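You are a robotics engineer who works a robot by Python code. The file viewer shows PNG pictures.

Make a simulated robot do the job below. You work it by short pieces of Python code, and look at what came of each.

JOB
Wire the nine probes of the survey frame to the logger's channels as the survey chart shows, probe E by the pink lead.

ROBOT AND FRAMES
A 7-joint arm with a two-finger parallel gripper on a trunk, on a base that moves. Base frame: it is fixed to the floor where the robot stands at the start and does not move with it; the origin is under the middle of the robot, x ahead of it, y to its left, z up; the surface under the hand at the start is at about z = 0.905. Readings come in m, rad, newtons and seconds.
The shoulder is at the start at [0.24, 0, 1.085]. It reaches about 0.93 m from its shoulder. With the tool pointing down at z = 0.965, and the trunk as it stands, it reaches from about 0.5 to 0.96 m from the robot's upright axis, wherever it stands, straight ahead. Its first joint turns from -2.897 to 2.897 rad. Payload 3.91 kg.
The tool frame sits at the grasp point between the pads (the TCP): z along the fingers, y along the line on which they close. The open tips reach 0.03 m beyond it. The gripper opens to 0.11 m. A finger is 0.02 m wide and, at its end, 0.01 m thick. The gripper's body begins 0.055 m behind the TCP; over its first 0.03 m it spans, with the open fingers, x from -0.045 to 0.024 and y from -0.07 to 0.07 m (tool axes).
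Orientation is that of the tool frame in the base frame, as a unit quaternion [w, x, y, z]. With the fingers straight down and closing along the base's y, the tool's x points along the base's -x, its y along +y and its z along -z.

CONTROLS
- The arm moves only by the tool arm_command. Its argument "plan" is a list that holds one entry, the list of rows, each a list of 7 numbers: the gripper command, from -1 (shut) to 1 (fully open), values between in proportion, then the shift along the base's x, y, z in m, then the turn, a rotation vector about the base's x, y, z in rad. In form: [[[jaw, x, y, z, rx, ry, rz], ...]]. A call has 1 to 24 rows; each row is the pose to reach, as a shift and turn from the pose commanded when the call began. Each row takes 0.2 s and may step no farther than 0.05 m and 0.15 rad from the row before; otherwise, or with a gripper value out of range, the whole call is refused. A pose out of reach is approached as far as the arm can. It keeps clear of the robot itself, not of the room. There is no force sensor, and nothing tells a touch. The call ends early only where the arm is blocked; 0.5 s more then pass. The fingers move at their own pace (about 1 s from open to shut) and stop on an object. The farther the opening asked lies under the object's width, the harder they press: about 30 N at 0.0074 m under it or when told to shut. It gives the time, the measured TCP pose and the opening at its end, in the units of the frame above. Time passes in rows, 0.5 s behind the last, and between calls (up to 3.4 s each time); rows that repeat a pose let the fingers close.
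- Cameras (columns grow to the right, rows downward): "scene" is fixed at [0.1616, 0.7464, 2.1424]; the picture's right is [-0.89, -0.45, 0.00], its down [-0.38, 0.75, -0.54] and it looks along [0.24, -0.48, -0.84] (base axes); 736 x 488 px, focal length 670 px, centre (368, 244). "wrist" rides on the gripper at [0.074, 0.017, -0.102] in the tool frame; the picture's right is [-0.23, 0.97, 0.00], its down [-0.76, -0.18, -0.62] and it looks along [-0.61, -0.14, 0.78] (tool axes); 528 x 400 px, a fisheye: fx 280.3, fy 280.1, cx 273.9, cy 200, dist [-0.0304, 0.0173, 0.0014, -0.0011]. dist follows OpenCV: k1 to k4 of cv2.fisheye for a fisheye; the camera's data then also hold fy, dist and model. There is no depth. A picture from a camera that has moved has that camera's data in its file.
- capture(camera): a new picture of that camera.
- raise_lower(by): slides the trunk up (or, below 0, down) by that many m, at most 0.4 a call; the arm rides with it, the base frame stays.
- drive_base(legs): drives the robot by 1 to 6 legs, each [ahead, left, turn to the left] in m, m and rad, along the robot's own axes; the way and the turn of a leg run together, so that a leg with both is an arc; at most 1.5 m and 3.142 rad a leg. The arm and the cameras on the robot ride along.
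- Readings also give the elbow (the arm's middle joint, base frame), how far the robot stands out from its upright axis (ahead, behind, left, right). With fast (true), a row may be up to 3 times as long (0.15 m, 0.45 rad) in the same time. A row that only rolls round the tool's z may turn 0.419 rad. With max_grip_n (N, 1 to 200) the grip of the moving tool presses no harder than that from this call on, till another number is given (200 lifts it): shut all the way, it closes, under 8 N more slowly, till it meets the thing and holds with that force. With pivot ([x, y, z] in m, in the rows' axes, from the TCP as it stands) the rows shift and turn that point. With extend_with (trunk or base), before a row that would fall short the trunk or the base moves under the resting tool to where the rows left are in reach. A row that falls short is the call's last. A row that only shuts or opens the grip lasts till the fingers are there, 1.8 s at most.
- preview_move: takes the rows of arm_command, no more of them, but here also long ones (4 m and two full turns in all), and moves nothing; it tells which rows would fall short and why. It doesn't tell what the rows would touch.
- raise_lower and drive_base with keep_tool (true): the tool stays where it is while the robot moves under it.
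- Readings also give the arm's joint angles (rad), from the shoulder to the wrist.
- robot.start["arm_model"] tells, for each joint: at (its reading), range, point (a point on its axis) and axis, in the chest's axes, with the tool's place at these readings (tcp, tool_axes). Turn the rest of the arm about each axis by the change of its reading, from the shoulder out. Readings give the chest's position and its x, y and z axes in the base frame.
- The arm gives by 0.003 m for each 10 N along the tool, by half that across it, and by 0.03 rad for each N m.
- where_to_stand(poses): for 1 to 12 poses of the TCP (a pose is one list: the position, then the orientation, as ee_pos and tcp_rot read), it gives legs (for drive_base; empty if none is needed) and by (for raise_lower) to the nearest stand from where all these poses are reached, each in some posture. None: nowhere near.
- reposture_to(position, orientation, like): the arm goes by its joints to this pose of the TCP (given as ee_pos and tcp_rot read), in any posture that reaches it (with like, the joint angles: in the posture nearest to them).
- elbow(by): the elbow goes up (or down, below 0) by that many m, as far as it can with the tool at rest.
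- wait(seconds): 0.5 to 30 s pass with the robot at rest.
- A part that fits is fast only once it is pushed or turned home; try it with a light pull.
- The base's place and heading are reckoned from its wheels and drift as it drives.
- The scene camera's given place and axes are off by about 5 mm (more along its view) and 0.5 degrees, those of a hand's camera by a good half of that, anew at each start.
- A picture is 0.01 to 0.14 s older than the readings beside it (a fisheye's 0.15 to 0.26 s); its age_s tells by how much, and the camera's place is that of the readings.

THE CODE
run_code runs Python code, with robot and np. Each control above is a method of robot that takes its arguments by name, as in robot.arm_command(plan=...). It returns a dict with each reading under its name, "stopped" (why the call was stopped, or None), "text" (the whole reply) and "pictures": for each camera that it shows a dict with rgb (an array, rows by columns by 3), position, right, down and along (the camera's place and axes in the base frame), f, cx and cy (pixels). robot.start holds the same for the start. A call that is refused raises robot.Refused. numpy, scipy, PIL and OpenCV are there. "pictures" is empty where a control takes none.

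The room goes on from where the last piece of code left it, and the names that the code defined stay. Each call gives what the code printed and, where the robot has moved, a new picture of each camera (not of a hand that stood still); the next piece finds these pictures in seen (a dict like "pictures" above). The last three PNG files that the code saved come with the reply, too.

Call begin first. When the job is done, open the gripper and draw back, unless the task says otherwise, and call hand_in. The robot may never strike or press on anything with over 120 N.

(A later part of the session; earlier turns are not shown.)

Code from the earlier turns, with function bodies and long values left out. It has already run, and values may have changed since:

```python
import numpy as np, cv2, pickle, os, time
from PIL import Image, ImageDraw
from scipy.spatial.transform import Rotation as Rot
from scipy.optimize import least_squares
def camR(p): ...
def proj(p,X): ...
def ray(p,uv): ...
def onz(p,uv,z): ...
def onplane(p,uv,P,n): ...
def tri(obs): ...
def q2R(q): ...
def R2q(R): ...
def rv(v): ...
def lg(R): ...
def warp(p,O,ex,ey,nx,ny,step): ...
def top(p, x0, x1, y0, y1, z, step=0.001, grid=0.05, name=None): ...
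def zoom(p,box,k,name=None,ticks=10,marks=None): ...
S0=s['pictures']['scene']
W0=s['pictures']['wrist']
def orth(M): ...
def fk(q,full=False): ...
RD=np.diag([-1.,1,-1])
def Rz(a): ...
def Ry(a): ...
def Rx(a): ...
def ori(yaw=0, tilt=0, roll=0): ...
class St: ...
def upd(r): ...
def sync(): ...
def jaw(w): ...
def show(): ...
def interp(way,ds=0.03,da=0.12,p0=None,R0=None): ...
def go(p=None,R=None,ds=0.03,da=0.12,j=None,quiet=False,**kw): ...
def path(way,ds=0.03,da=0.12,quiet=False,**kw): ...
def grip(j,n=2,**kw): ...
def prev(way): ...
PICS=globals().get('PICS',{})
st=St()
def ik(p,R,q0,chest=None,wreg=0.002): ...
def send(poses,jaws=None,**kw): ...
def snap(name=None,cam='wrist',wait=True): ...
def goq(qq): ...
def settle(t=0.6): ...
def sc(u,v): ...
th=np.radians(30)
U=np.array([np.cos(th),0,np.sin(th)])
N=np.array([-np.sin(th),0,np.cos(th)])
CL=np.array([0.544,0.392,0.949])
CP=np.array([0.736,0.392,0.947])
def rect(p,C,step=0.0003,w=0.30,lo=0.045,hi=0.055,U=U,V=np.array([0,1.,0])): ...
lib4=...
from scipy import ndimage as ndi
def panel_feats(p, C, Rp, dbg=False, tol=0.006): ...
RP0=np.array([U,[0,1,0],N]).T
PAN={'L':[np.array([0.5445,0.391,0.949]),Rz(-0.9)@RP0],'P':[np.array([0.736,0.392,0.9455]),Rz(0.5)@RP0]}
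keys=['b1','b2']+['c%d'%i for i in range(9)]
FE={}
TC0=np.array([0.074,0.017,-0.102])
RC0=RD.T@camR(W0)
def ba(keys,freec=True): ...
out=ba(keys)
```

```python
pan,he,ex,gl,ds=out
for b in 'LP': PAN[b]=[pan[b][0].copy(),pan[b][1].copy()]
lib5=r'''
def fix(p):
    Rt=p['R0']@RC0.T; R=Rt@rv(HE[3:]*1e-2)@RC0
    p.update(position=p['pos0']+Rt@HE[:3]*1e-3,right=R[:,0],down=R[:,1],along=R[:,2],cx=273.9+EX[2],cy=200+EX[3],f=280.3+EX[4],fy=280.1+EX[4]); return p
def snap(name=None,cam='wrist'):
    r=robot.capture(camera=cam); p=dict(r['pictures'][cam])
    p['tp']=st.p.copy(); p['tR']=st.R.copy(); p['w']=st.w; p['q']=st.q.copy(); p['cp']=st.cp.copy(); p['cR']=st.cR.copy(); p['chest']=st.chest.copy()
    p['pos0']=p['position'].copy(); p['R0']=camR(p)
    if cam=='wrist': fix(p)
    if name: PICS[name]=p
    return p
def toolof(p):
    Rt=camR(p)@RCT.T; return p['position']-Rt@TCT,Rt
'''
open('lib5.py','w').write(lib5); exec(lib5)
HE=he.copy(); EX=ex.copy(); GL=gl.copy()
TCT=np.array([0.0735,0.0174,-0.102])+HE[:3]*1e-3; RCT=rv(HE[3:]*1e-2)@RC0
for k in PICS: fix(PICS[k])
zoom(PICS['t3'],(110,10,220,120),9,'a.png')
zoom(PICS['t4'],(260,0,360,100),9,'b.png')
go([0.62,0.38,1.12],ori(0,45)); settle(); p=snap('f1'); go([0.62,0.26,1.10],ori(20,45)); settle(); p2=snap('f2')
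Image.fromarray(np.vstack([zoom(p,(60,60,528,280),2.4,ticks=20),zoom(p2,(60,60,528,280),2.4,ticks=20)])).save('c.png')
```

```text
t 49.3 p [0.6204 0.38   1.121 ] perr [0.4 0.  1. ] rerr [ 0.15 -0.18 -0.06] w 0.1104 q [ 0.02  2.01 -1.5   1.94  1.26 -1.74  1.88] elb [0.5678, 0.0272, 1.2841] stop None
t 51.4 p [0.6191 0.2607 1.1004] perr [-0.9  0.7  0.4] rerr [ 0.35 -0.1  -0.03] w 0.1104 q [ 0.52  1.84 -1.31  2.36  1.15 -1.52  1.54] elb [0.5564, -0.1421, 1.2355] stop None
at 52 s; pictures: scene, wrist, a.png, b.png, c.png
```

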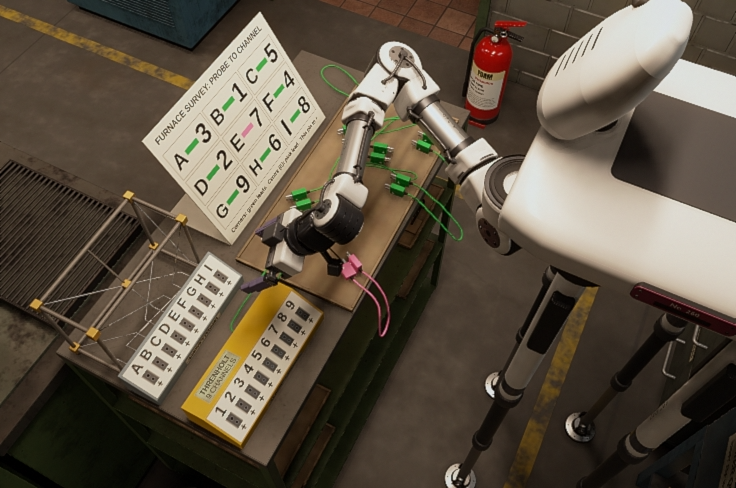

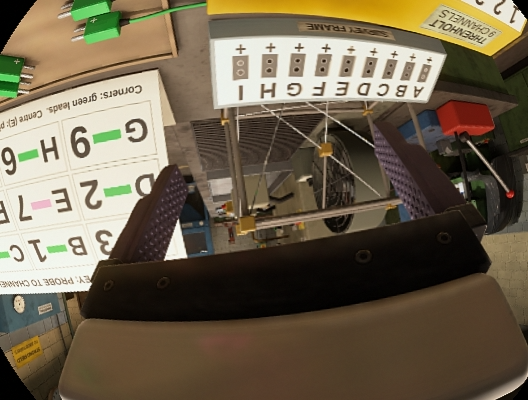

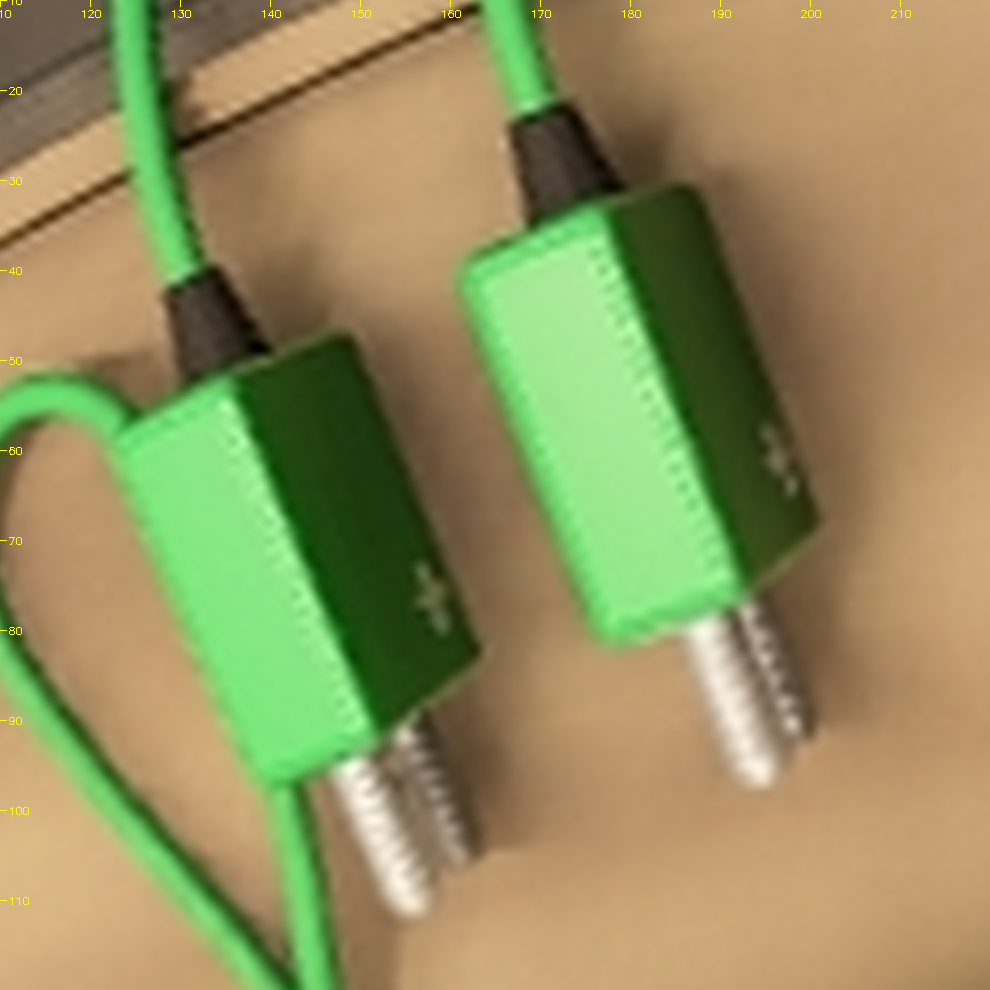

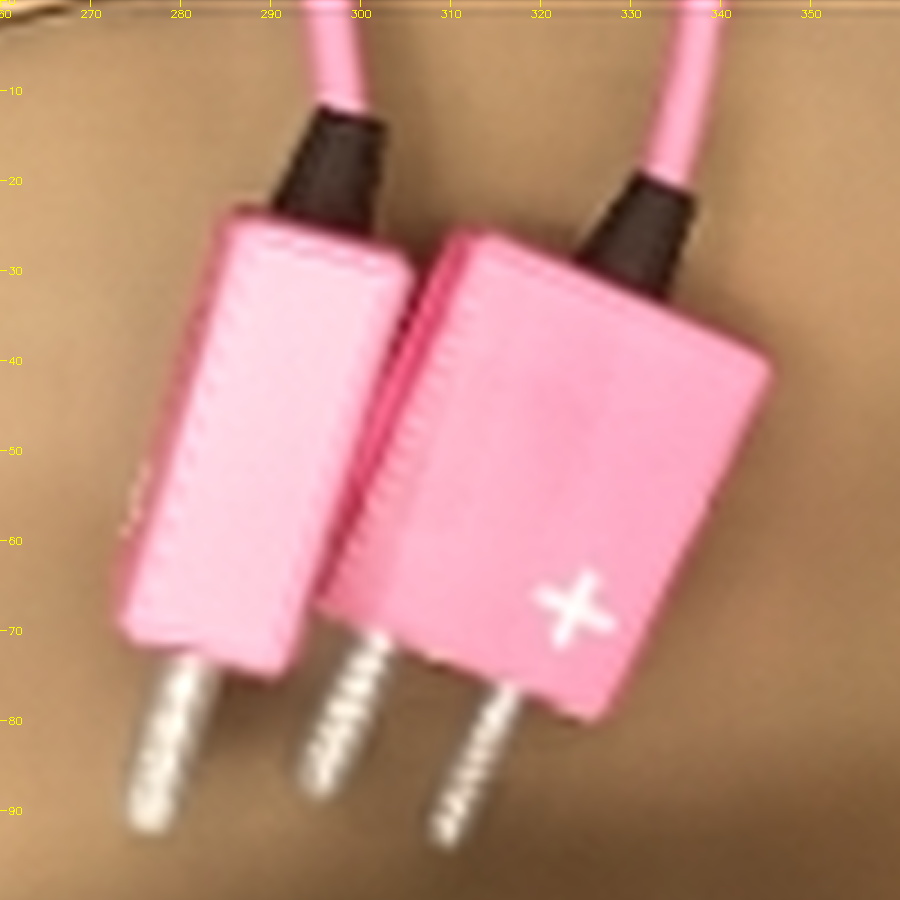

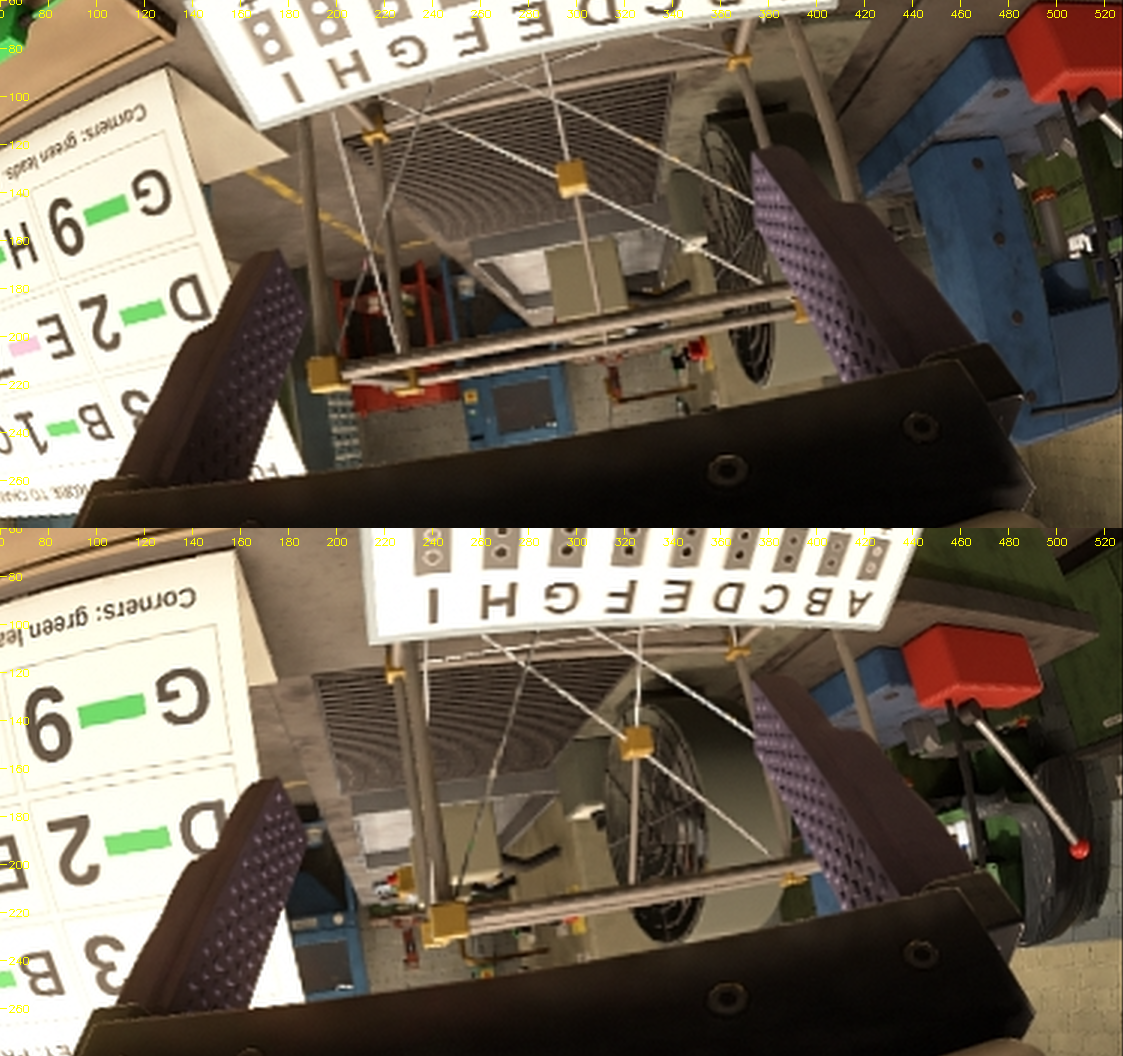

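```python
print('frame corner',tri([(PICS['f1'],[195.8,215.4]),(PICS['f2'],[247.5,222.9]),(S0,[181,218])]))
lib6=r'''
import itertools
# plug frame: origin at the body's centre; columns a (to the pins), w (to the thick pin), t=a x w
DIM=globals().get('DIM',np.array([0.033,0.026,0.013])); PINL=globals().get('PINL',0.016); PINS=0.0055
def plugR(yaw,roll=0,pitch=0):
    # roll 0: on edge, thick pin up; roll>0 tips it to the right of its heading
    return Rz(yaw)@Ry(pitch)@Rx(roll)@np.array([[1.,0,0],[0,0,1],[0,-1,0]]).T
def plugang(R):
    M=R@np.array([[1.,0,0],[0,0,1],[0,-1,0]]); y,p_,r=Rot.from_matrix(M).as_euler('ZYX',degrees=True); return np.array([y,r,p_])
def ness(rgb,col):
    rgb=rgb.astype(float); s=rgb.sum(-1)+30
    if col=='g': return (rgb[...,1]-np.maximum(rgb[...,0],rgb[...,2]))/s*3/0.25
    return np.minimum((rgb[...,2]-rgb[...,1]*0.93)/s*3/0.10,(rgb[...,0]-rgb[...,1])/s*3/0.08)
def box_edges(p,c,R,dim,bev=0.0011):
    cam=R.T@(p['position']-c); h=dim/2; out=[]
    for ax in range(3):
        o=[i for i in range(3) if i!=ax]
        for s1 in (-1,1):
            for s2 in (-1,1):
                v1=s1*cam[o[0]]>h[o[0]]; v2=s2*cam[o[1]]>h[o[1]]
                if not(v1 or v2): continue
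                out.append((ax,o,s1,s2,v1!=v2))
    return out
def edge_pts(p,c,R,dim,e,ts,bev=0.0011):
    ax,o,s1,s2,sil=e; h=dim/2
    P=np.zeros((len(ts),3)); P[:,ax]=ts*h[ax]; P[:,o[0]]=s1*(h[o[0]]-bev); P[:,o[1]]=s2*(h[o[1]]-bev)
    n=np.zeros(3); n[o[0]]=s1; n[o[1]]=s2; n/=2**.5
    if sil:
        v=R.T@(p['position']-c)-P.mean(0); ea=np.eye(3)[ax]; m=np.cross(v,ea); m/=np.linalg.norm(m); n=m*np.sign(m@n)
    return c+(P+bev*n)@R.T
def samp(img,uv):
    return cv2.remap(img,uv[...,0].astype(np.float32),uv[...,1].astype(np.float32),cv2.INTER_CUBIC,borderMode=cv2.BORDER_REPLICATE)
def measure(p,c,R,dim,col,rad,inner=True):
    img=p['rgb'].astype(np.float32); obs=[]; cc=proj(p,c)[0]; ss=np.arange(-rad-2,rad+2.01,0.25)
    for e in box_edges(p,c,R,dim):
        if not e[4] and not inner: continue
        L=np.linalg.norm(np.diff(proj(p,edge_pts(p,c,R,dim,e,np.array([-1.,1]))),axis=0)); n=int(L/2.0)
        if n<2: continue
        ts=np.linspace(-.8,.8,n); uv=proj(p,edge_pts(p,c,R,dim,e,ts)); d=uv[-1]-uv[0]; d/=np.linalg.norm(d); nn=np.array([-d[1],d[0]])
        if nn@(uv.mean(0)-cc)<0: nn=-nn
        G=uv[:,None,:]+ss[None,:,None]*nn
        pr=(samp(img,G)*2+samp(img,G+d*0.8)+samp(img,G-d*0.8))/4
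        ns=np.clip(ness(pr,col),0,1); D=np.linalg.norm(pr[:,4:]-pr[:,:-4],axis=2); D=np.pad(D,((0,0),(2,2)))
        for i in range(n):
            if not(2<uv[i,0]<img.shape[1]-3 and 2<uv[i,1]<img.shape[0]-3): continue
            k=np.arange(8,len(ss)-8)
            if e[4]:
                gate=(ns[i,k-7]>0.5)&(ns[i,k+7]<0.3)&(pr[i,k+7].sum(1)>p.get('dark',0))
                if 'occ' in p: gate&=p['occ'][np.clip(np.round(G[i,k+7,1]).astype(int),0,img.shape[0]-1),np.clip(np.round(G[i,k+7,0]).astype(int),0,img.shape[1]-1)]==0
            else: gate=(ns[i,k-7]>0.5)&(ns[i,k+7]>0.5)&(D[i,k]>18)
            sc_=D[i,k]*gate*np.exp(-(ss[k]/(rad*1.5))**2)
            if sc_.max()<8: continue
            j=k[np.argmax(sc_)]; wv=np.maximum(D[i,j-3:j+4]-0.6*D[i,j],0); s0=(wv*ss[j-3:j+4]).sum()/wv.sum()
            obs.append((e,ts[i],uv[i]+s0*nn,nn))
    return obs
def edge_res(p,c,R,dim,obs):
    res=[]; ge={}
    for e,t,uv,nn in obs: ge.setdefault((e[0],e[2],e[3]),[e,[],[],nn]); g=ge[(e[0],e[2],e[3])]; g[1].append(t); g[2].append(uv)
    for e,ts,uv,nn in ge.values(): res.append((proj(p,edge_pts(p,c,R,dim,e,np.array(ts)))-np.array(uv))@nn*(1 if e[4] else 0.4))
    return np.concatenate(res) if res else np.zeros(0)
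def fitplug(ps,c,R,col='g',sp=(5,5,5),sr=(10,10,10),freedim=False,rads=(5,3,2,1.5),camsd=0.6,frame=None,verbose=True,inner=True):
    # sp: prior sd (mm), sr: prior sd (deg), both in 'frame' axes (default: heading, left, up)
    c0=np.array(c,float); R0=R.copy(); F=Rz(plugang(R)[0]) if frame is None else frame
    n=len(ps); x=np.zeros(9+3*n)
    def un(x): return c0+F@x[:3]*1e-3, rv(F@np.radians(x[3:6]))@R0, DIM+x[6:9]*1e-3, x[9:].reshape(n,3)*1e-3
    for rad in rads:
        c,R,dim,dc=un(x); O=[measure(p,c+dc[i],R,dim,col,rad,inner) for i,p in enumerate(ps)]
        def f(x):
            c,R,dim,dc=un(x)
            r=np.concatenate([edge_res(p,c+dc[i],R,dim,O[i]) for i,p in enumerate(ps)])/0.35
            sc_=max(1.0,rad/1.5); r=np.sign(r)*sc_*np.sqrt(np.log1p((r/sc_)**2))
            return np.r_[r,x[:3]/np.array(sp),x[3:6]/np.array(sr),x[6:9]/(3 if freedim else 1e-3),x[9:]/(camsd if n>1 else 1e-3)]
        r=least_squares(f,x,max_nfev=25); x=r.x
    c,R,dim,dc=un(x); e=np.concatenate([edge_res(p,c+dc[i],R,dim,O[i]) for i,p in enumerate(ps)])
    sd=np.sqrt(np.diag(np.linalg.inv(r.jac.T@r.jac)))
    if verbose: print('plug',c,'yaw,roll,pitch',plugang(R).round(1),'n',[len(o) for o in O],'med',np.median(np.abs(e)).round(2) if len(e) else None,'sd',sd[:6].round(2),*(['dim',dim*1e3] if freedim else []))
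    fitplug.last=(O,dc,dim)
    return c,R
def drawplug(p,c,R,k=6,half=50,obs=None,dim=None,extra=None):
    dim=DIM if dim is None else dim
    u,v=proj(p,c)[0]; x0,y0=int(u-half),int(v-half); im=zoom(p,(x0,y0,x0+2*half,y0+2*half),k,ticks=20)
    def T(X): return np.round((proj(p,X)-[x0,y0])*k).astype(np.int32)
    for e in box_edges(p,c,R,dim): cv2.polylines(im,[T(edge_pts(p,c,R,dim,e,np.linspace(-1,1,5)))],False,(255,0,0),1)
    for s_,cl in ((1,(0,0,255)),(-1,(255,0,255))): cv2.polylines(im,[T([c+R@[dim[0]/2,s_*PINS,0],c+R@[dim[0]/2+PINL,s_*PINS,0]])],False,cl,1)
    cv2.polylines(im,[T([c+R@[-dim[0]/2,0,0],c+R@[-dim[0]/2-0.011,0,0]])],False,(0,255,255),1)
    if obs:
        for e,t,uv,nn in obs: cv2.circle(im,tuple(np.round((uv-[x0,y0])*k).astype(int)),1,(255,255,0),-1)
    if extra is not None:
        for q_ in T(extra): cv2.drawMarker(im,tuple(q_),(0,255,255),0,9,1)
    return im
def save(ims,name,cols=3):
    h=max(i.shape[0] for i in ims); w=max(i.shape[1] for i in ims); cols=min(cols,len(ims)); rows=(len(ims)+cols-1)//cols
    M=np.zeros((rows*h,cols*w,3),np.uint8)
    for n,i in enumerate(ims): M[n//cols*h:n//cols*h+i.shape[0],n%cols*w:n%cols*w+i.shape[1]]=i
    Image.fromarray(M).save(name)
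'''
open('lib6.py','w').write(lib6); exec(lib6)
c=onz(PICS['t3'],[[181,55]],0.922)[0]; print(c)
ps=[PICS[k] for k in ['t3','t4']]+[fix(dict(W0,pos0=W0['position'],R0=camR(W0)))]
c,R=fitplug(ps,c,plugR(0),freedim=True); O,dc,dim=fitplug.last
ims=[drawplug(p,c+dc[i],R,5,45,O[i],dim) for i,p in enumerate(ps)]
c=onz(PICS['t3'],[[250,170]],0.922)[0]; print(c)
ps=[PICS[k] for k in ['t3','t2','t1']]
c,R=fitplug(ps,c,plugR(95),freedim=True); O,dc,dim=fitplug.last
ims+=[drawplug(p,c+dc[i],R,5,45,O[i],dim) for i,p in enumerate(ps)]
save(ims,'a.png')
```

```text
frame corner (array([0.7992, 0.2608, 1.1033]), [array([ 3.8, -0.7]), array([-1.2,  0.3]), array([ 1.8, -0.7])])
[ 0.5159 -0.1104  0.922 ]
plug [ 0.5154 -0.1098  0.9225] yaw,roll,pitch [1.5 0.5 0.6] n [91, 62, 35] med 0.11 sd [0.37 0.5  0.88 0.59 0.42 0.33] dim [32.3771 24.3835 12.3762]
[ 0.6209 -0.089   0.922 ]
plug [ 0.6186 -0.0889  0.9215] yaw,roll,pitch [99.7 -0.5 -0.2] n [93, 69, 64] med 0.12 sd [0.39 0.57 1.08 0.52 0.44 0.32] dim [32.3793 24.8731 12.4695]
at 52 s; pictures: a.png
```

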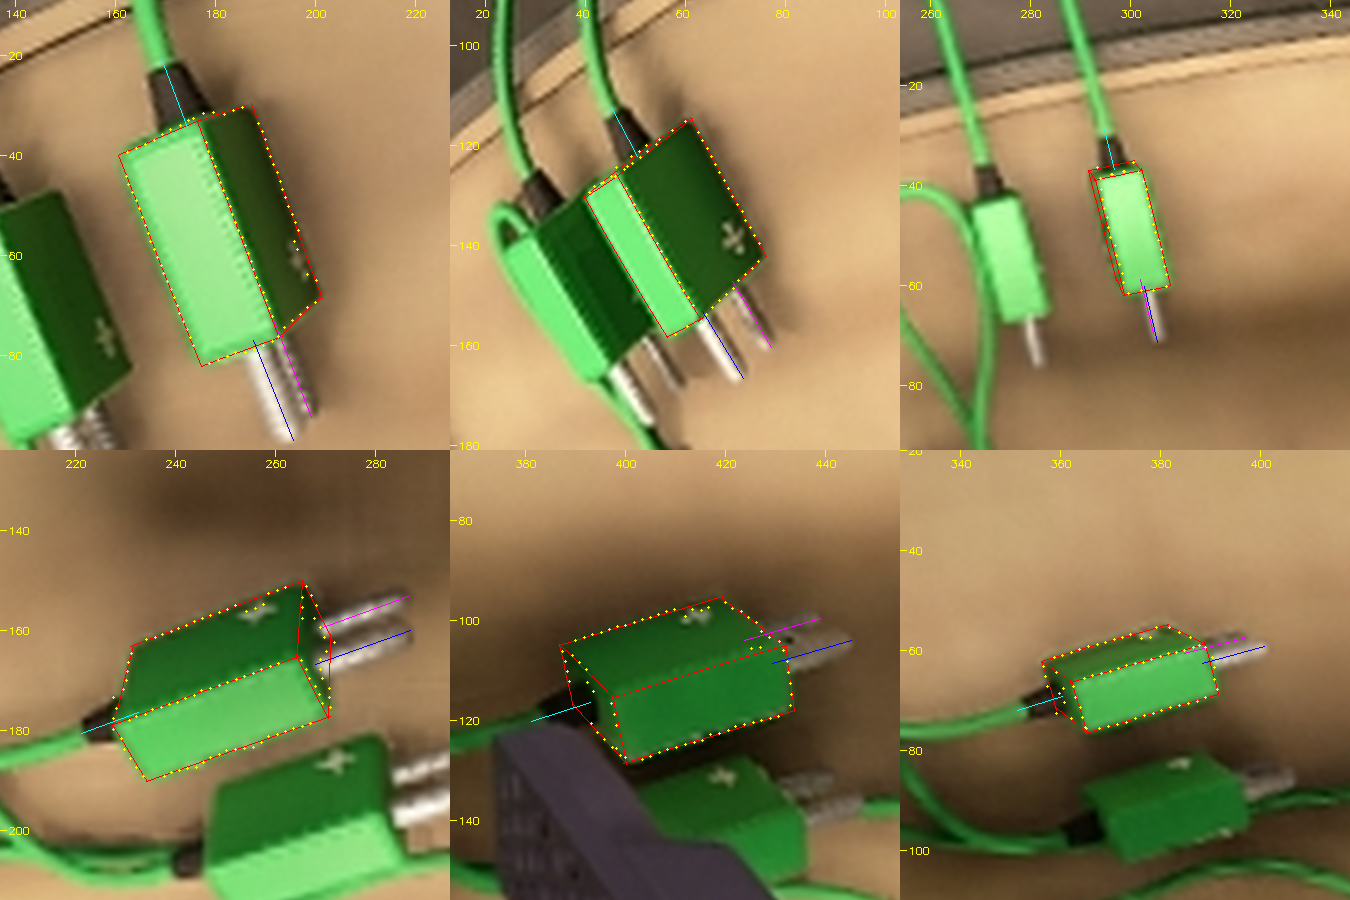

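```python
DIM=np.array([0.0322,0.0242,0.0122]); PINL=0.0155
go([0.60,0.10,1.10],ori(0,0)); go([0.55,0.02,1.00],ori(0,0))
ims=[]
for w in [0.11,0.06,0.024,0.012]:
    grip(jaw(w),3); settle(); p=snap('g%d'%(w*1000)); print(st.w)
    tp,tR=toolof(p); h=st.w/2
    pts=np.array([[sx*0.01,sy*(h+d),z] for sx in(-1,1) for sy in(-1,1) for d in (0,0.01) for z in (0.03,0.0)])
    ims.append(zoom(p,(100,100,460,270) if w>0.05 else (190,100,370,270),3.5 if w>0.05 else 5,ticks=20,marks=proj(p,tp+pts@tR.T)))
save(ims[:2],'a.png',1); save(ims[2:],'b.png',2)
```

```text
t 54.1 p [0.599  0.1004 1.0992] perr [-1.   0.4 -0.8] rerr [-0.11  0.11  0.  ] w 0.1104 q [ 0.84  1.81 -1.2   2.13  1.98 -1.74  1.36] elb [0.4963, -0.2373, 1.2245] stop None
t 55.6 p [0.5486 0.0188 0.9992] perr [-1.4 -1.2 -0.8] rerr [-0.11  0.11 -0.  ] w 0.1104 q [ 1.15  1.65 -1.34  2.42  1.8  -1.66  1.28] elb [0.4157, -0.3125, 1.163] stop None
0.1104
0.06
0.0239
0.012
at 63 s; pictures: scene, wrist, a.png, b.png
```

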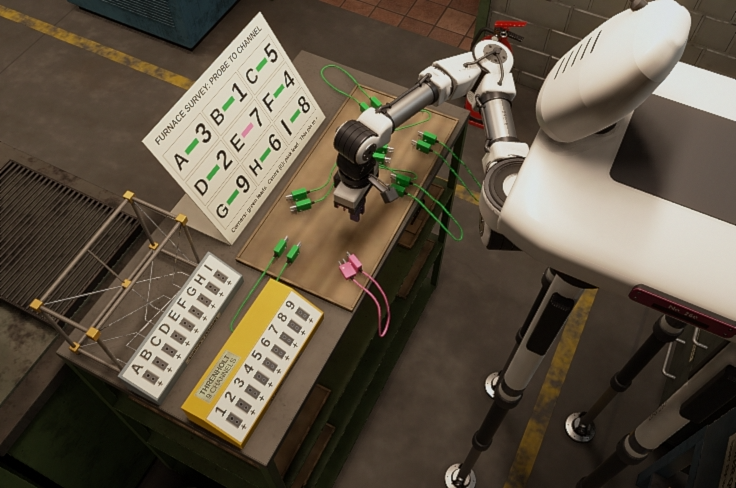

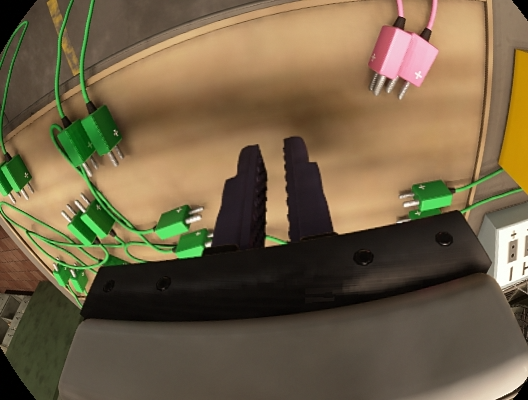

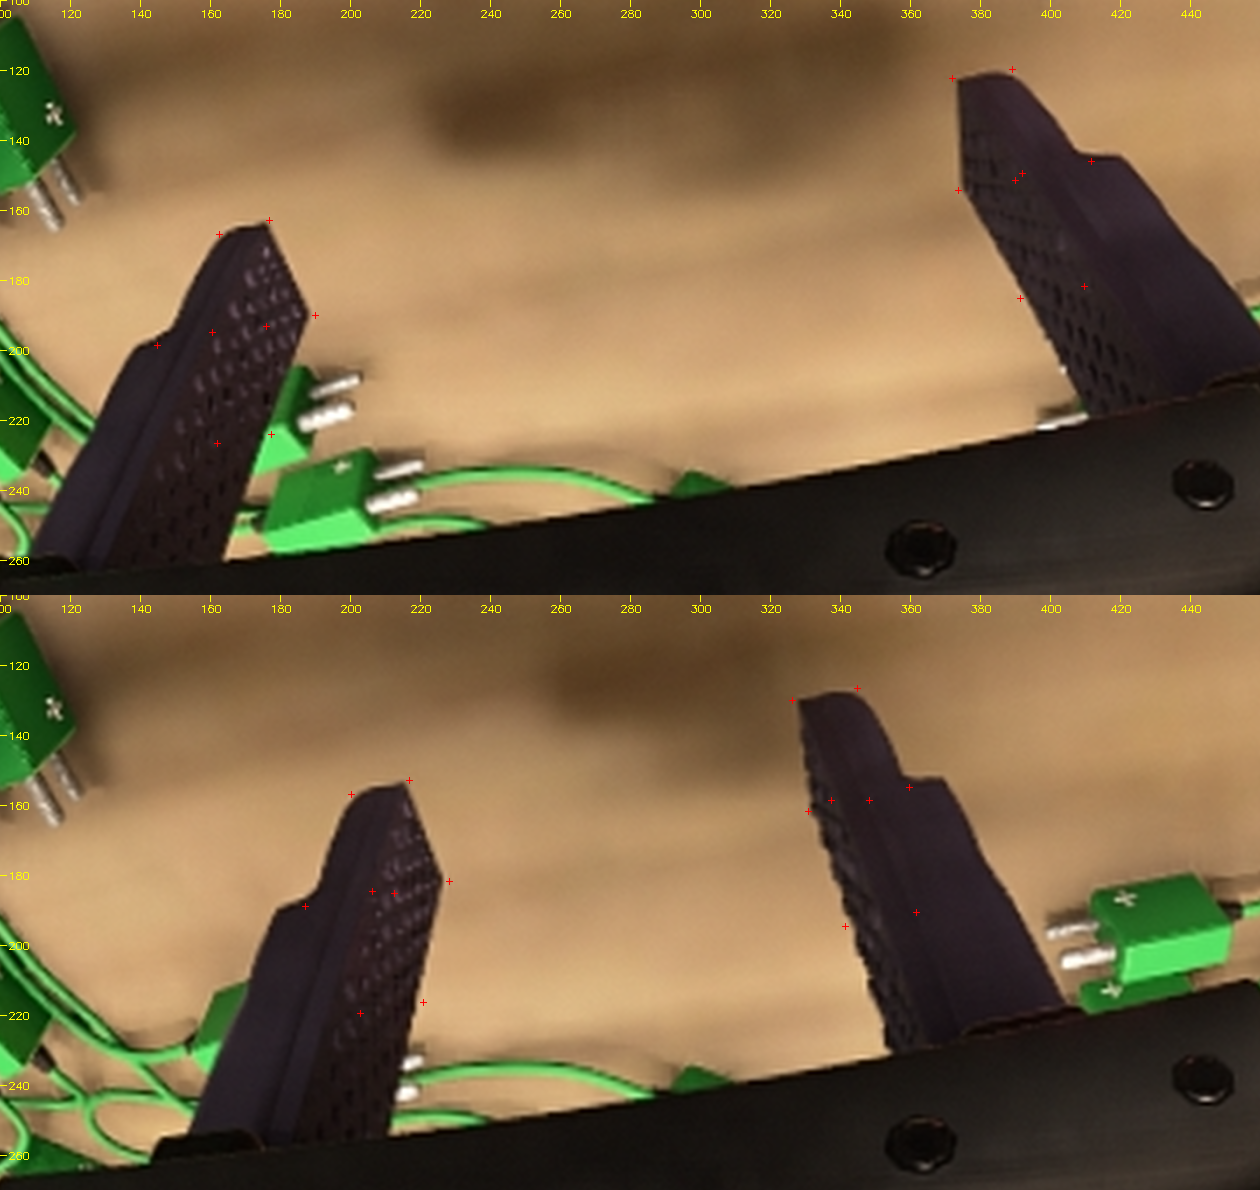

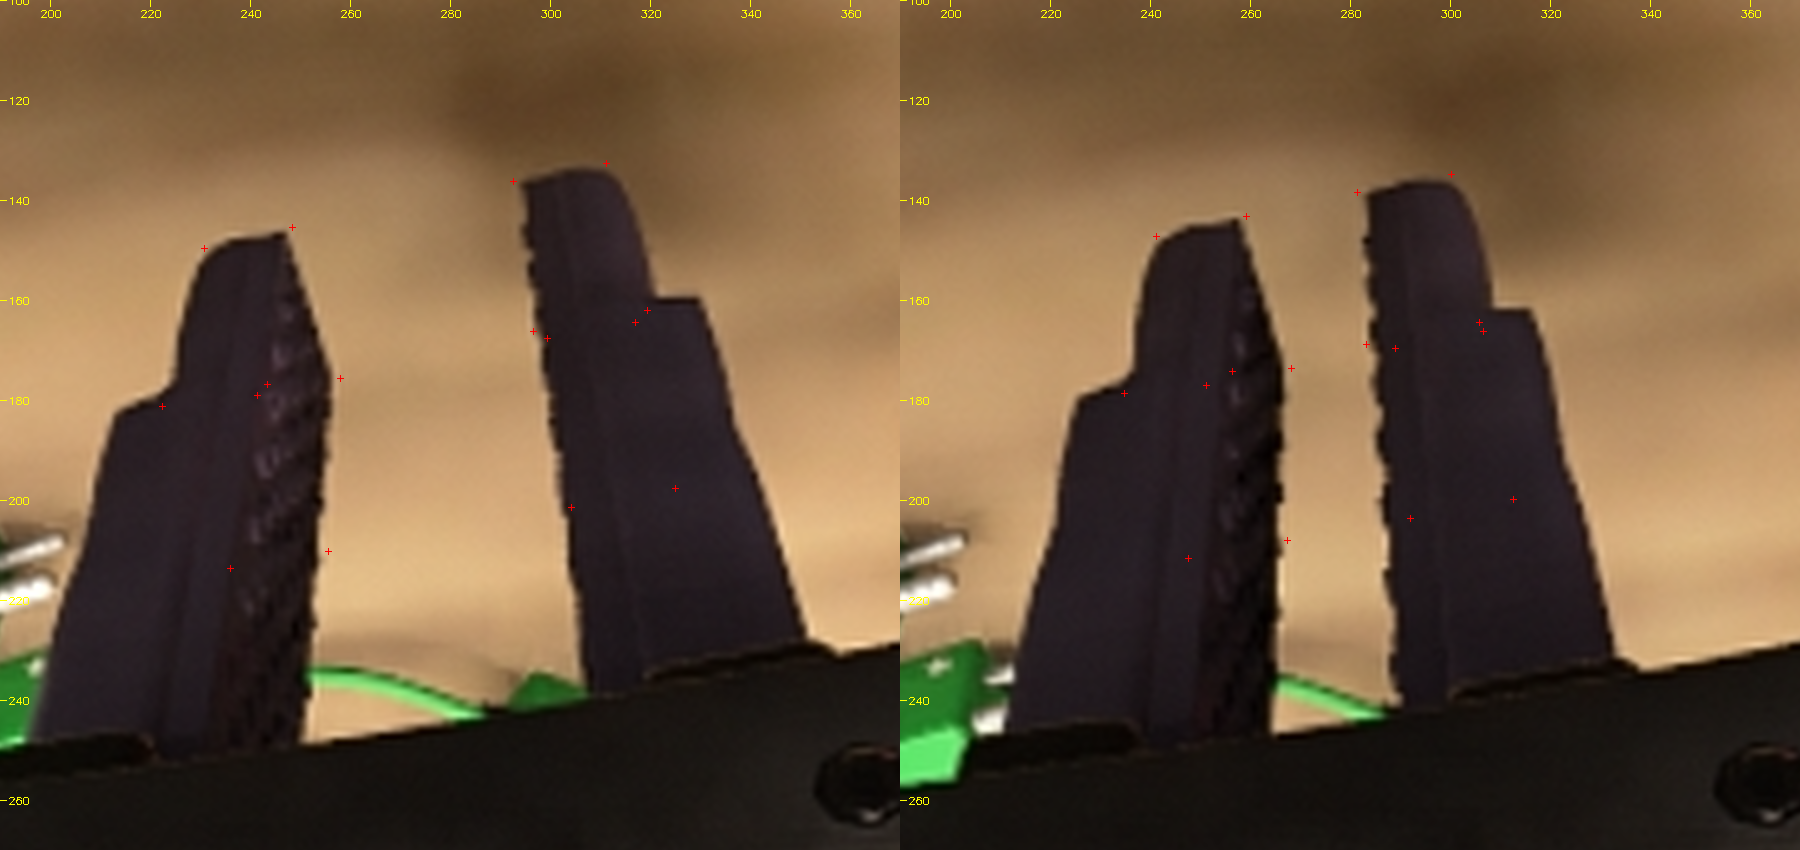

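```python
tp=np.array([0.60,0.42,1.52]); v=tp-np.array([0.08,0.06,0])-S0['position']; v/=np.linalg.norm(v)
z=np.cross(v,[0,0,1.]); z/=np.linalg.norm(z); z*=np.sign(z[0])
for sg in (1,-1):
    y=v*sg; R_=np.array([np.cross(y,z),y,z]).T
    print(sg,R_.round(2), np.degrees(np.linalg.norm(lg(R_@ori(0,60).T))), prev([([0.6,0.2,1.2],ori(0,20)),([0.65,0.35,1.4],ori(20,70)),(tp,R_)]))
    if sg==-1: RS=R_
```

```text
1 [[ 0.52  0.44  0.73]
 [-0.56 -0.47  0.68]
 [ 0.65 -0.76 -0.  ]] 145.99444091280265 every row is in reach
-1 [[-0.52 -0.44  0.73]
 [ 0.56  0.47  0.68]
 [-0.65  0.76 -0.  ]] 62.35908598813417 every row is in reach
at 63 s; pictures: scene, wrist
```

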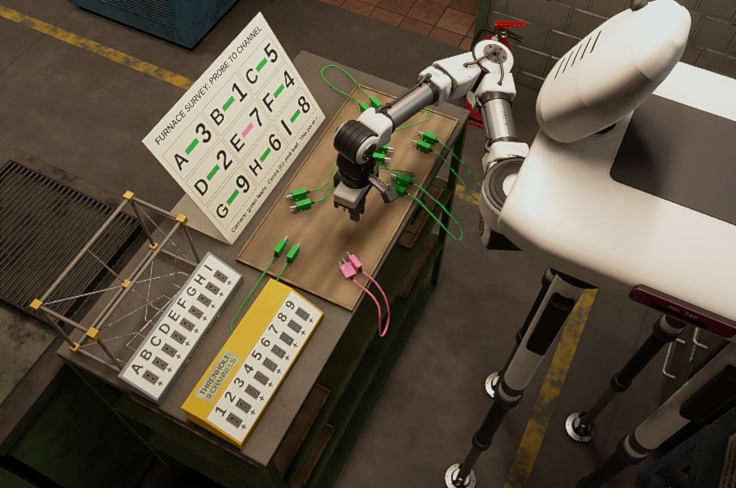

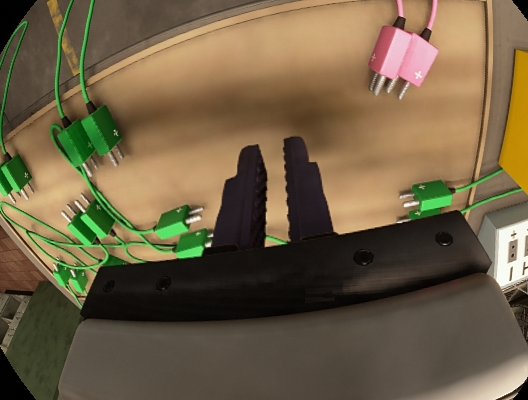

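```python
go([0.56,0.05,1.10]); go([0.6,0.2,1.2],ori(0,20)); go([0.65,0.35,1.4],ori(20,70)); go(tp,RS); settle()
ps_=snap('side',cam='scene')
def sideview(p,yoff):
    step=0.0004
    im=warp(p,st.p+st.R@[-0.10,yoff,-0.27],st.R[:,0],st.R[:,2],int(0.24/step),int(0.32/step),step).copy()
    for x in np.arange(-0.1,0.141,0.02):
        i=int((x+0.1)/step); cv2.putText(im,'%d'%round(x*1000),(i-10,12),0,0.4,(255,255,0),1)
        for z in np.arange(-0.26,0.05,0.02):
            j=int((z+0.27)/step); cv2.drawMarker(im,(i,j),(0,255,255),0,4,1); cv2.putText(im,'%d'%round(z*1000),(0,j+4),0,0.4,(255,255,0),1)
    cv2.circle(im,(int((TCT[0]+0.1)/step),int((TCT[2]+0.27)/step)),4,(255,0,0),1)
    return im
save([sideview(ps_,0.0),sideview(ps_,0.02)],'a.png')
```

```text
t 64.5 p [0.5608 0.0508 1.0993] perr [ 0.8  0.8 -0.7] rerr [-0.23  0.11 -0.  ] w 0.012 q [ 1.03  1.78 -1.12  2.27  2.03 -1.76  1.33] elb [0.4471, -0.2778, 1.2209] stop None
t 66.3 p [0.5995 0.2014 1.201 ] perr [-0.5  1.4  1. ] rerr [-0.07 -0.04 -0.25] w 0.012 q [ 0.6   2.05 -1.08  2.03  1.87 -1.74  1.55] elb [0.5168, -0.148, 1.3108] stop None
t 68.5 p [0.6509 0.3527 1.4005] perr [0.9 2.7 0.5] rerr [-0.1  -0.24  0.3 ] w 0.012 q [ 0.17  2.02 -0.95  1.81  0.96 -1.72  1.18] elb [0.5549, -0.0254, 1.3048] stop None
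t 70.5 p [0.5997 0.4198 1.5212] perr [-0.3 -0.2  1.2] rerr [0.03 0.22 0.11] w 0.012 q [-0.07  1.9  -0.73  1.72  0.7  -1.44  1.73] elb [0.5686, 0.047, 1.2735] stop None
at 71 s; pictures: scene, wrist, a.png
```

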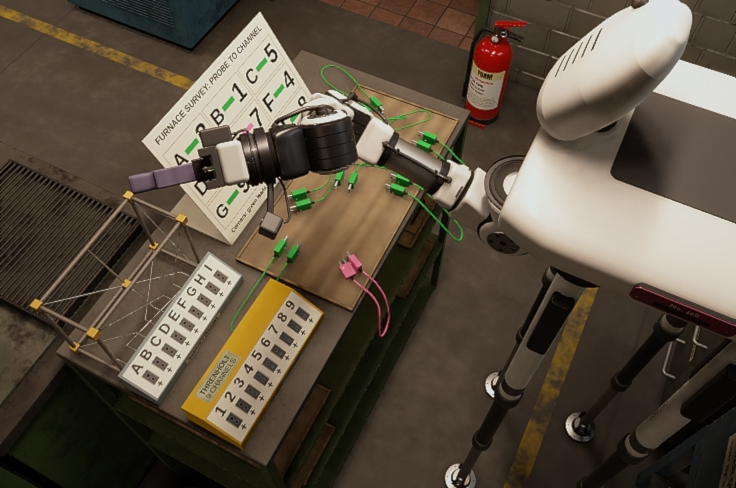

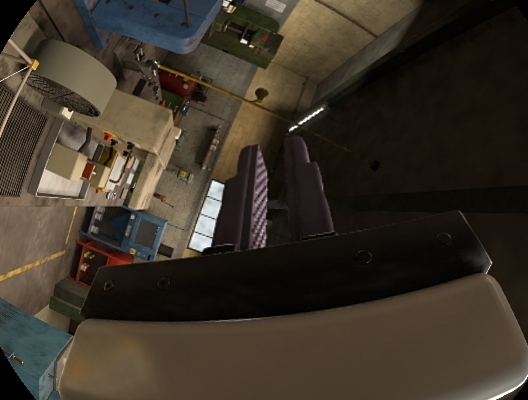

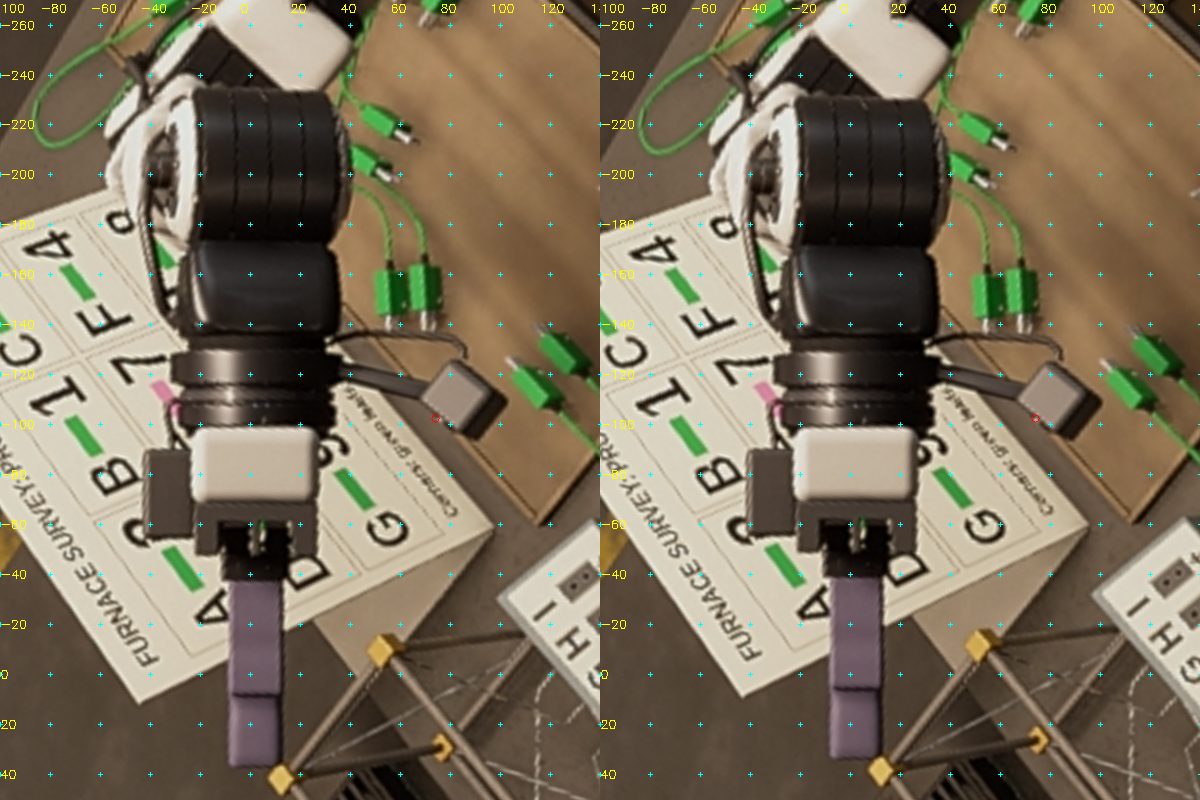

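```python
go([0.65,0.35,1.4],ori(20,70)); go([0.6,0.2,1.2],ori(0,20),j=jaw(0.06))
print(prev([([0.65,0.12,1.08],ori(-45,0)),([0.655,0.12,1.0],ori(-88,0))]))
go([0.64,0.12,1.06],ori(-30,0)); settle(); p1=snap('l1a')
go([0.655,0.11,1.0],ori(-80,0)); settle(); p2=snap('l1b')
ZT=0.910
ims=[]; L1=[]
for g in ([0.647,0.145],[0.681,0.145]):
    c,R=fitplug([p1,p2],[g[0],g[1],ZT+0.012],plugR(-90),sp=(8,8,2),sr=(3,3,10),rads=(9,6,3,2,1.5)); O,dc,dim=fitplug.last; L1.append((c,R))
    ims+=[drawplug(p,c+dc[i],R,5,45,O[i]) for i,p in enumerate([p1,p2])]
save(ims,'a.png',2)
```

```text
t 73.2 p [0.6505 0.3503 1.4018] perr [0.5 0.3 1.8] rerr [0.13 0.12 0.07] w 0.012 q [ 0.16  2.01 -0.94  1.81  0.95 -1.73  1.17] elb [0.5551, -0.0195, 1.3034] stop None
t 75.5 p [0.6031 0.2012 1.2004] perr [3.1 1.2 0.4] rerr [-0.02 -0.15  0.11] w 0.0603 q [ 0.54  1.95 -1.03  2.03  1.8  -1.86  1.57] elb [0.5371, -0.1413, 1.2756] stop None
every row is in reach
t 77.1 p [0.6403 0.1191 1.059 ] perr [ 0.3 -0.9 -1. ] rerr [ 0.    0.   -0.02] w 0.0603 q [ 0.75  1.76 -1.32  2.04  1.85 -1.71  1.85] elb [0.5215, -0.2142, 1.2041] stop None
t 79.8 p [0.6541 0.1118 0.9996] perr [-0.9  1.8 -0.4] rerr [-0.18  0.15 -0.27] w 0.0603 q [ 0.78  1.76 -1.49  2.04  1.78 -1.56  2.67] elb [0.5175, -0.2237, 1.2004] stop None
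plug [0.6396 0.1439 0.9256] yaw,roll,pitch [-90.6   0.5  -2.8] n [74, 106] med 0.16 sd [0.44 0.43 0.67 0.2  0.53 0.22]
plug [0.6785 0.1419 0.9159] yaw,roll,pitch [-89.5  -1.7   0.2] n [77, 23] med 0.2 sd [0.47 0.5  1.1  0.47 0.79 0.52]
at 80 s; pictures: scene, wrist, a.png
```

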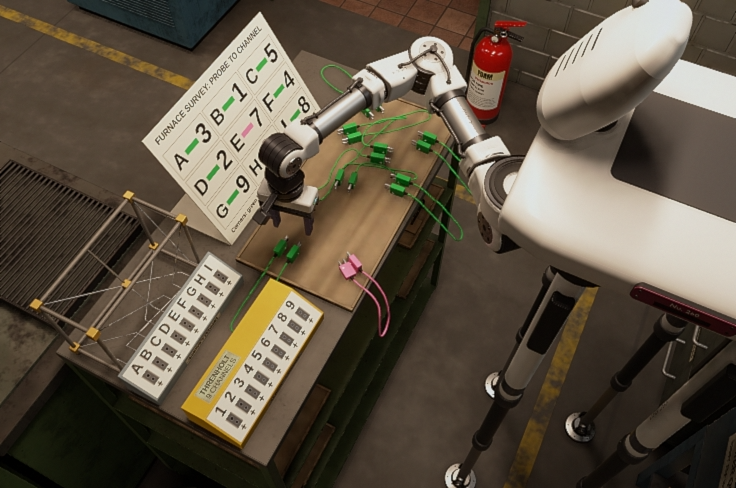

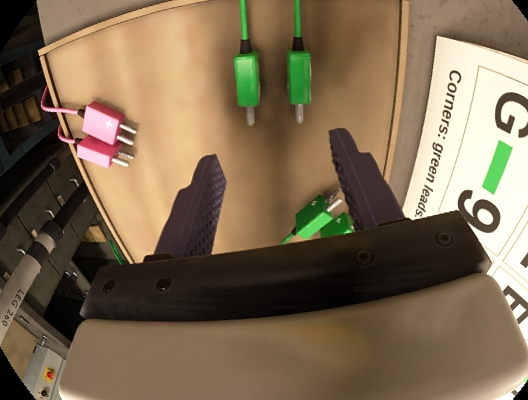

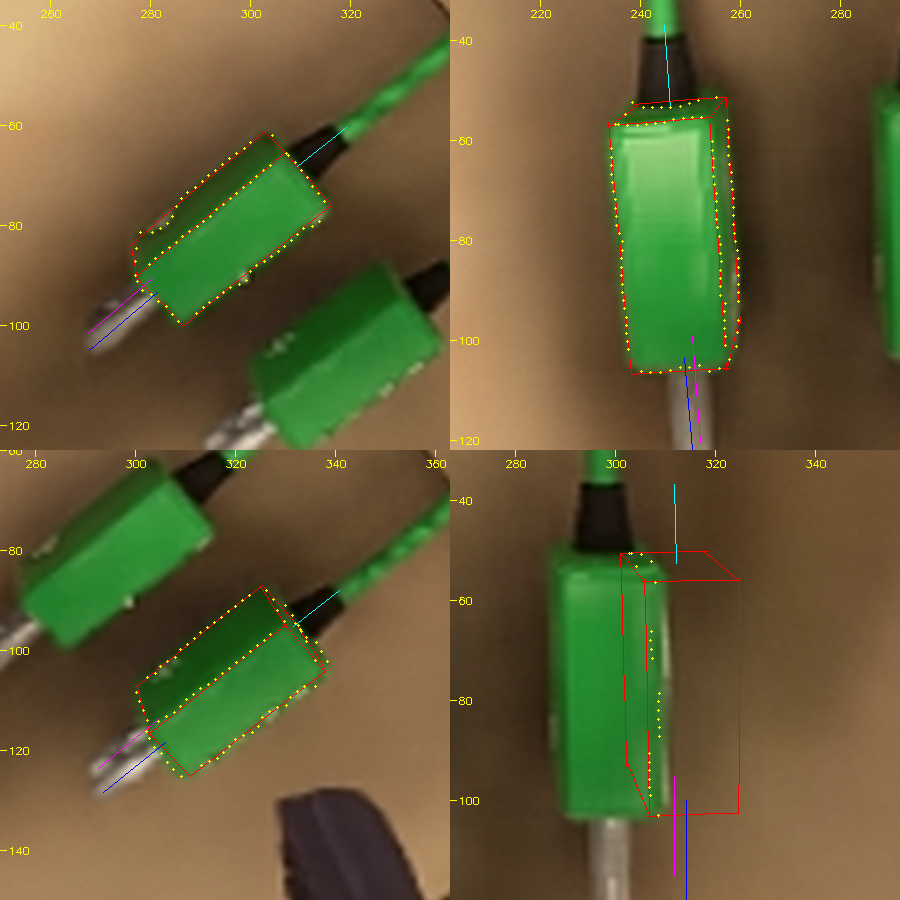

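```python
lib7=r'''
SG=np.array(list(itertools.product((-1,1),repeat=3)),float)
def hull(p,c,R,grow=0): return cv2.convexHull(proj(p,c+(SG*(DIM/2+grow))@R.T).astype(np.float32))
def coarse(ps,c,R,col='g',rng=0.012,yawr=15):
    Ms=[np.clip(ness(cv2.GaussianBlur(p['rgb'],(0,0),0.8),col),0,1) for p in ps]
    def score(c,R):
        s_=0
        for p,M in zip(ps,Ms):
            h1=hull(p,c,R,-0.0004); h2=hull(p,c,R,0.003)
            x0,y0=np.floor(h2.reshape(-1,2).min(0)).astype(int); x1,y1=np.ceil(h2.reshape(-1,2).max(0)).astype(int)+1
            x0=max(x0,0); y0=max(y0,0); sub=M[y0:max(y1,0),x0:max(x1,0)]
            if sub.size==0: continue
            m=np.zeros(sub.shape,np.uint8); cv2.fillConvexPoly(m,np.round((h2-[x0,y0])*16).astype(np.int32),1,8,4); cv2.fillConvexPoly(m,np.round((h1-[x0,y0])*16).astype(np.int32),2,8,4)
            if (m==2).any() and (m==1).any(): s_+=sub[m==2].mean()-0.5*sub[m==1].mean()
        return s_/len(ps)
    c=np.array(c,float); best=(score(c,R),c,R)
    for st_,ya,n in ((rng/4,yawr,4),(rng/10,yawr/2,2),(rng/25,yawr/5,2)):
        _,c0,R0=best
        for dy in (-ya,0,ya):
            R1=Rz(dy)@R0
            for i in range(-n,n+1):
                for j in range(-n,n+1):
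                    c1=c0+[i*st_,j*st_,0]; s_=score(c1,R1)
                    if s_>best[0]: best=(s_,c1,R1)
    return best[1],best[2]
def locate(ps,xy,yaw,roll=0,col='g',z=None,sz=1.0,sr=(2,2,8),rng=0.012,k=5,yawr=10,sp=None):
    if z is None: z=ZT+(0.012 if abs(roll)<45 or abs(roll)>135 else 0.006)
    c,R=coarse(ps,[xy[0],xy[1],z],plugR(yaw,roll),col,rng,yawr)
    c,R=fitplug(ps,c,R,col,sp=(3,3,sz) if sp is None else sp,sr=sr,rads=(3,2,1.5)); O,dc,dim=fitplug.last
    return c,R,[drawplug(p,c+dc[i],R,k,45,O[i]) for i,p in enumerate(ps)]
'''
open('lib7.py','w').write(lib7); exec(lib7)
ims=[]; L1=[]
for g in ([0.642,0.145],[0.675,0.145]):
    c,R,im=locate([p1,p2,PICS['c8'],PICS['c6']],g,-90,sz=4); L1.append((c,R)); ims+=im; print(fitplug.last[1]*1e3)
save(ims,'a.png',4)
```

```text
plug [0.6394 0.1446 0.9251] yaw,roll,pitch [-90.7   0.2  -1.7] n [81, 108, 51, 78] med 0.16 sd [0.38 0.31 0.5  0.18 0.35 0.18]
[[ 0.0609 -0.7637  0.3694]
 [ 0.2682 -0.3154  0.4767]
 [-0.2116  0.4322 -0.6683]
 [-0.1495  0.7037 -0.1077]]
plug [0.6716 0.1436 0.9237] yaw,roll,pitch [-90.9  -1.6  -1.1] n [79, 109, 52, 54] med 0.2 sd [0.4  0.33 0.54 0.21 0.42 0.23]
[[ 0.3771 -0.3034  0.0277]
 [-0.1688  0.3062  0.4677]
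 [ 0.0325  0.1084 -0.2219]
 [-0.2572 -0.0969 -0.2346]]
at 80 s; pictures: a.png
```

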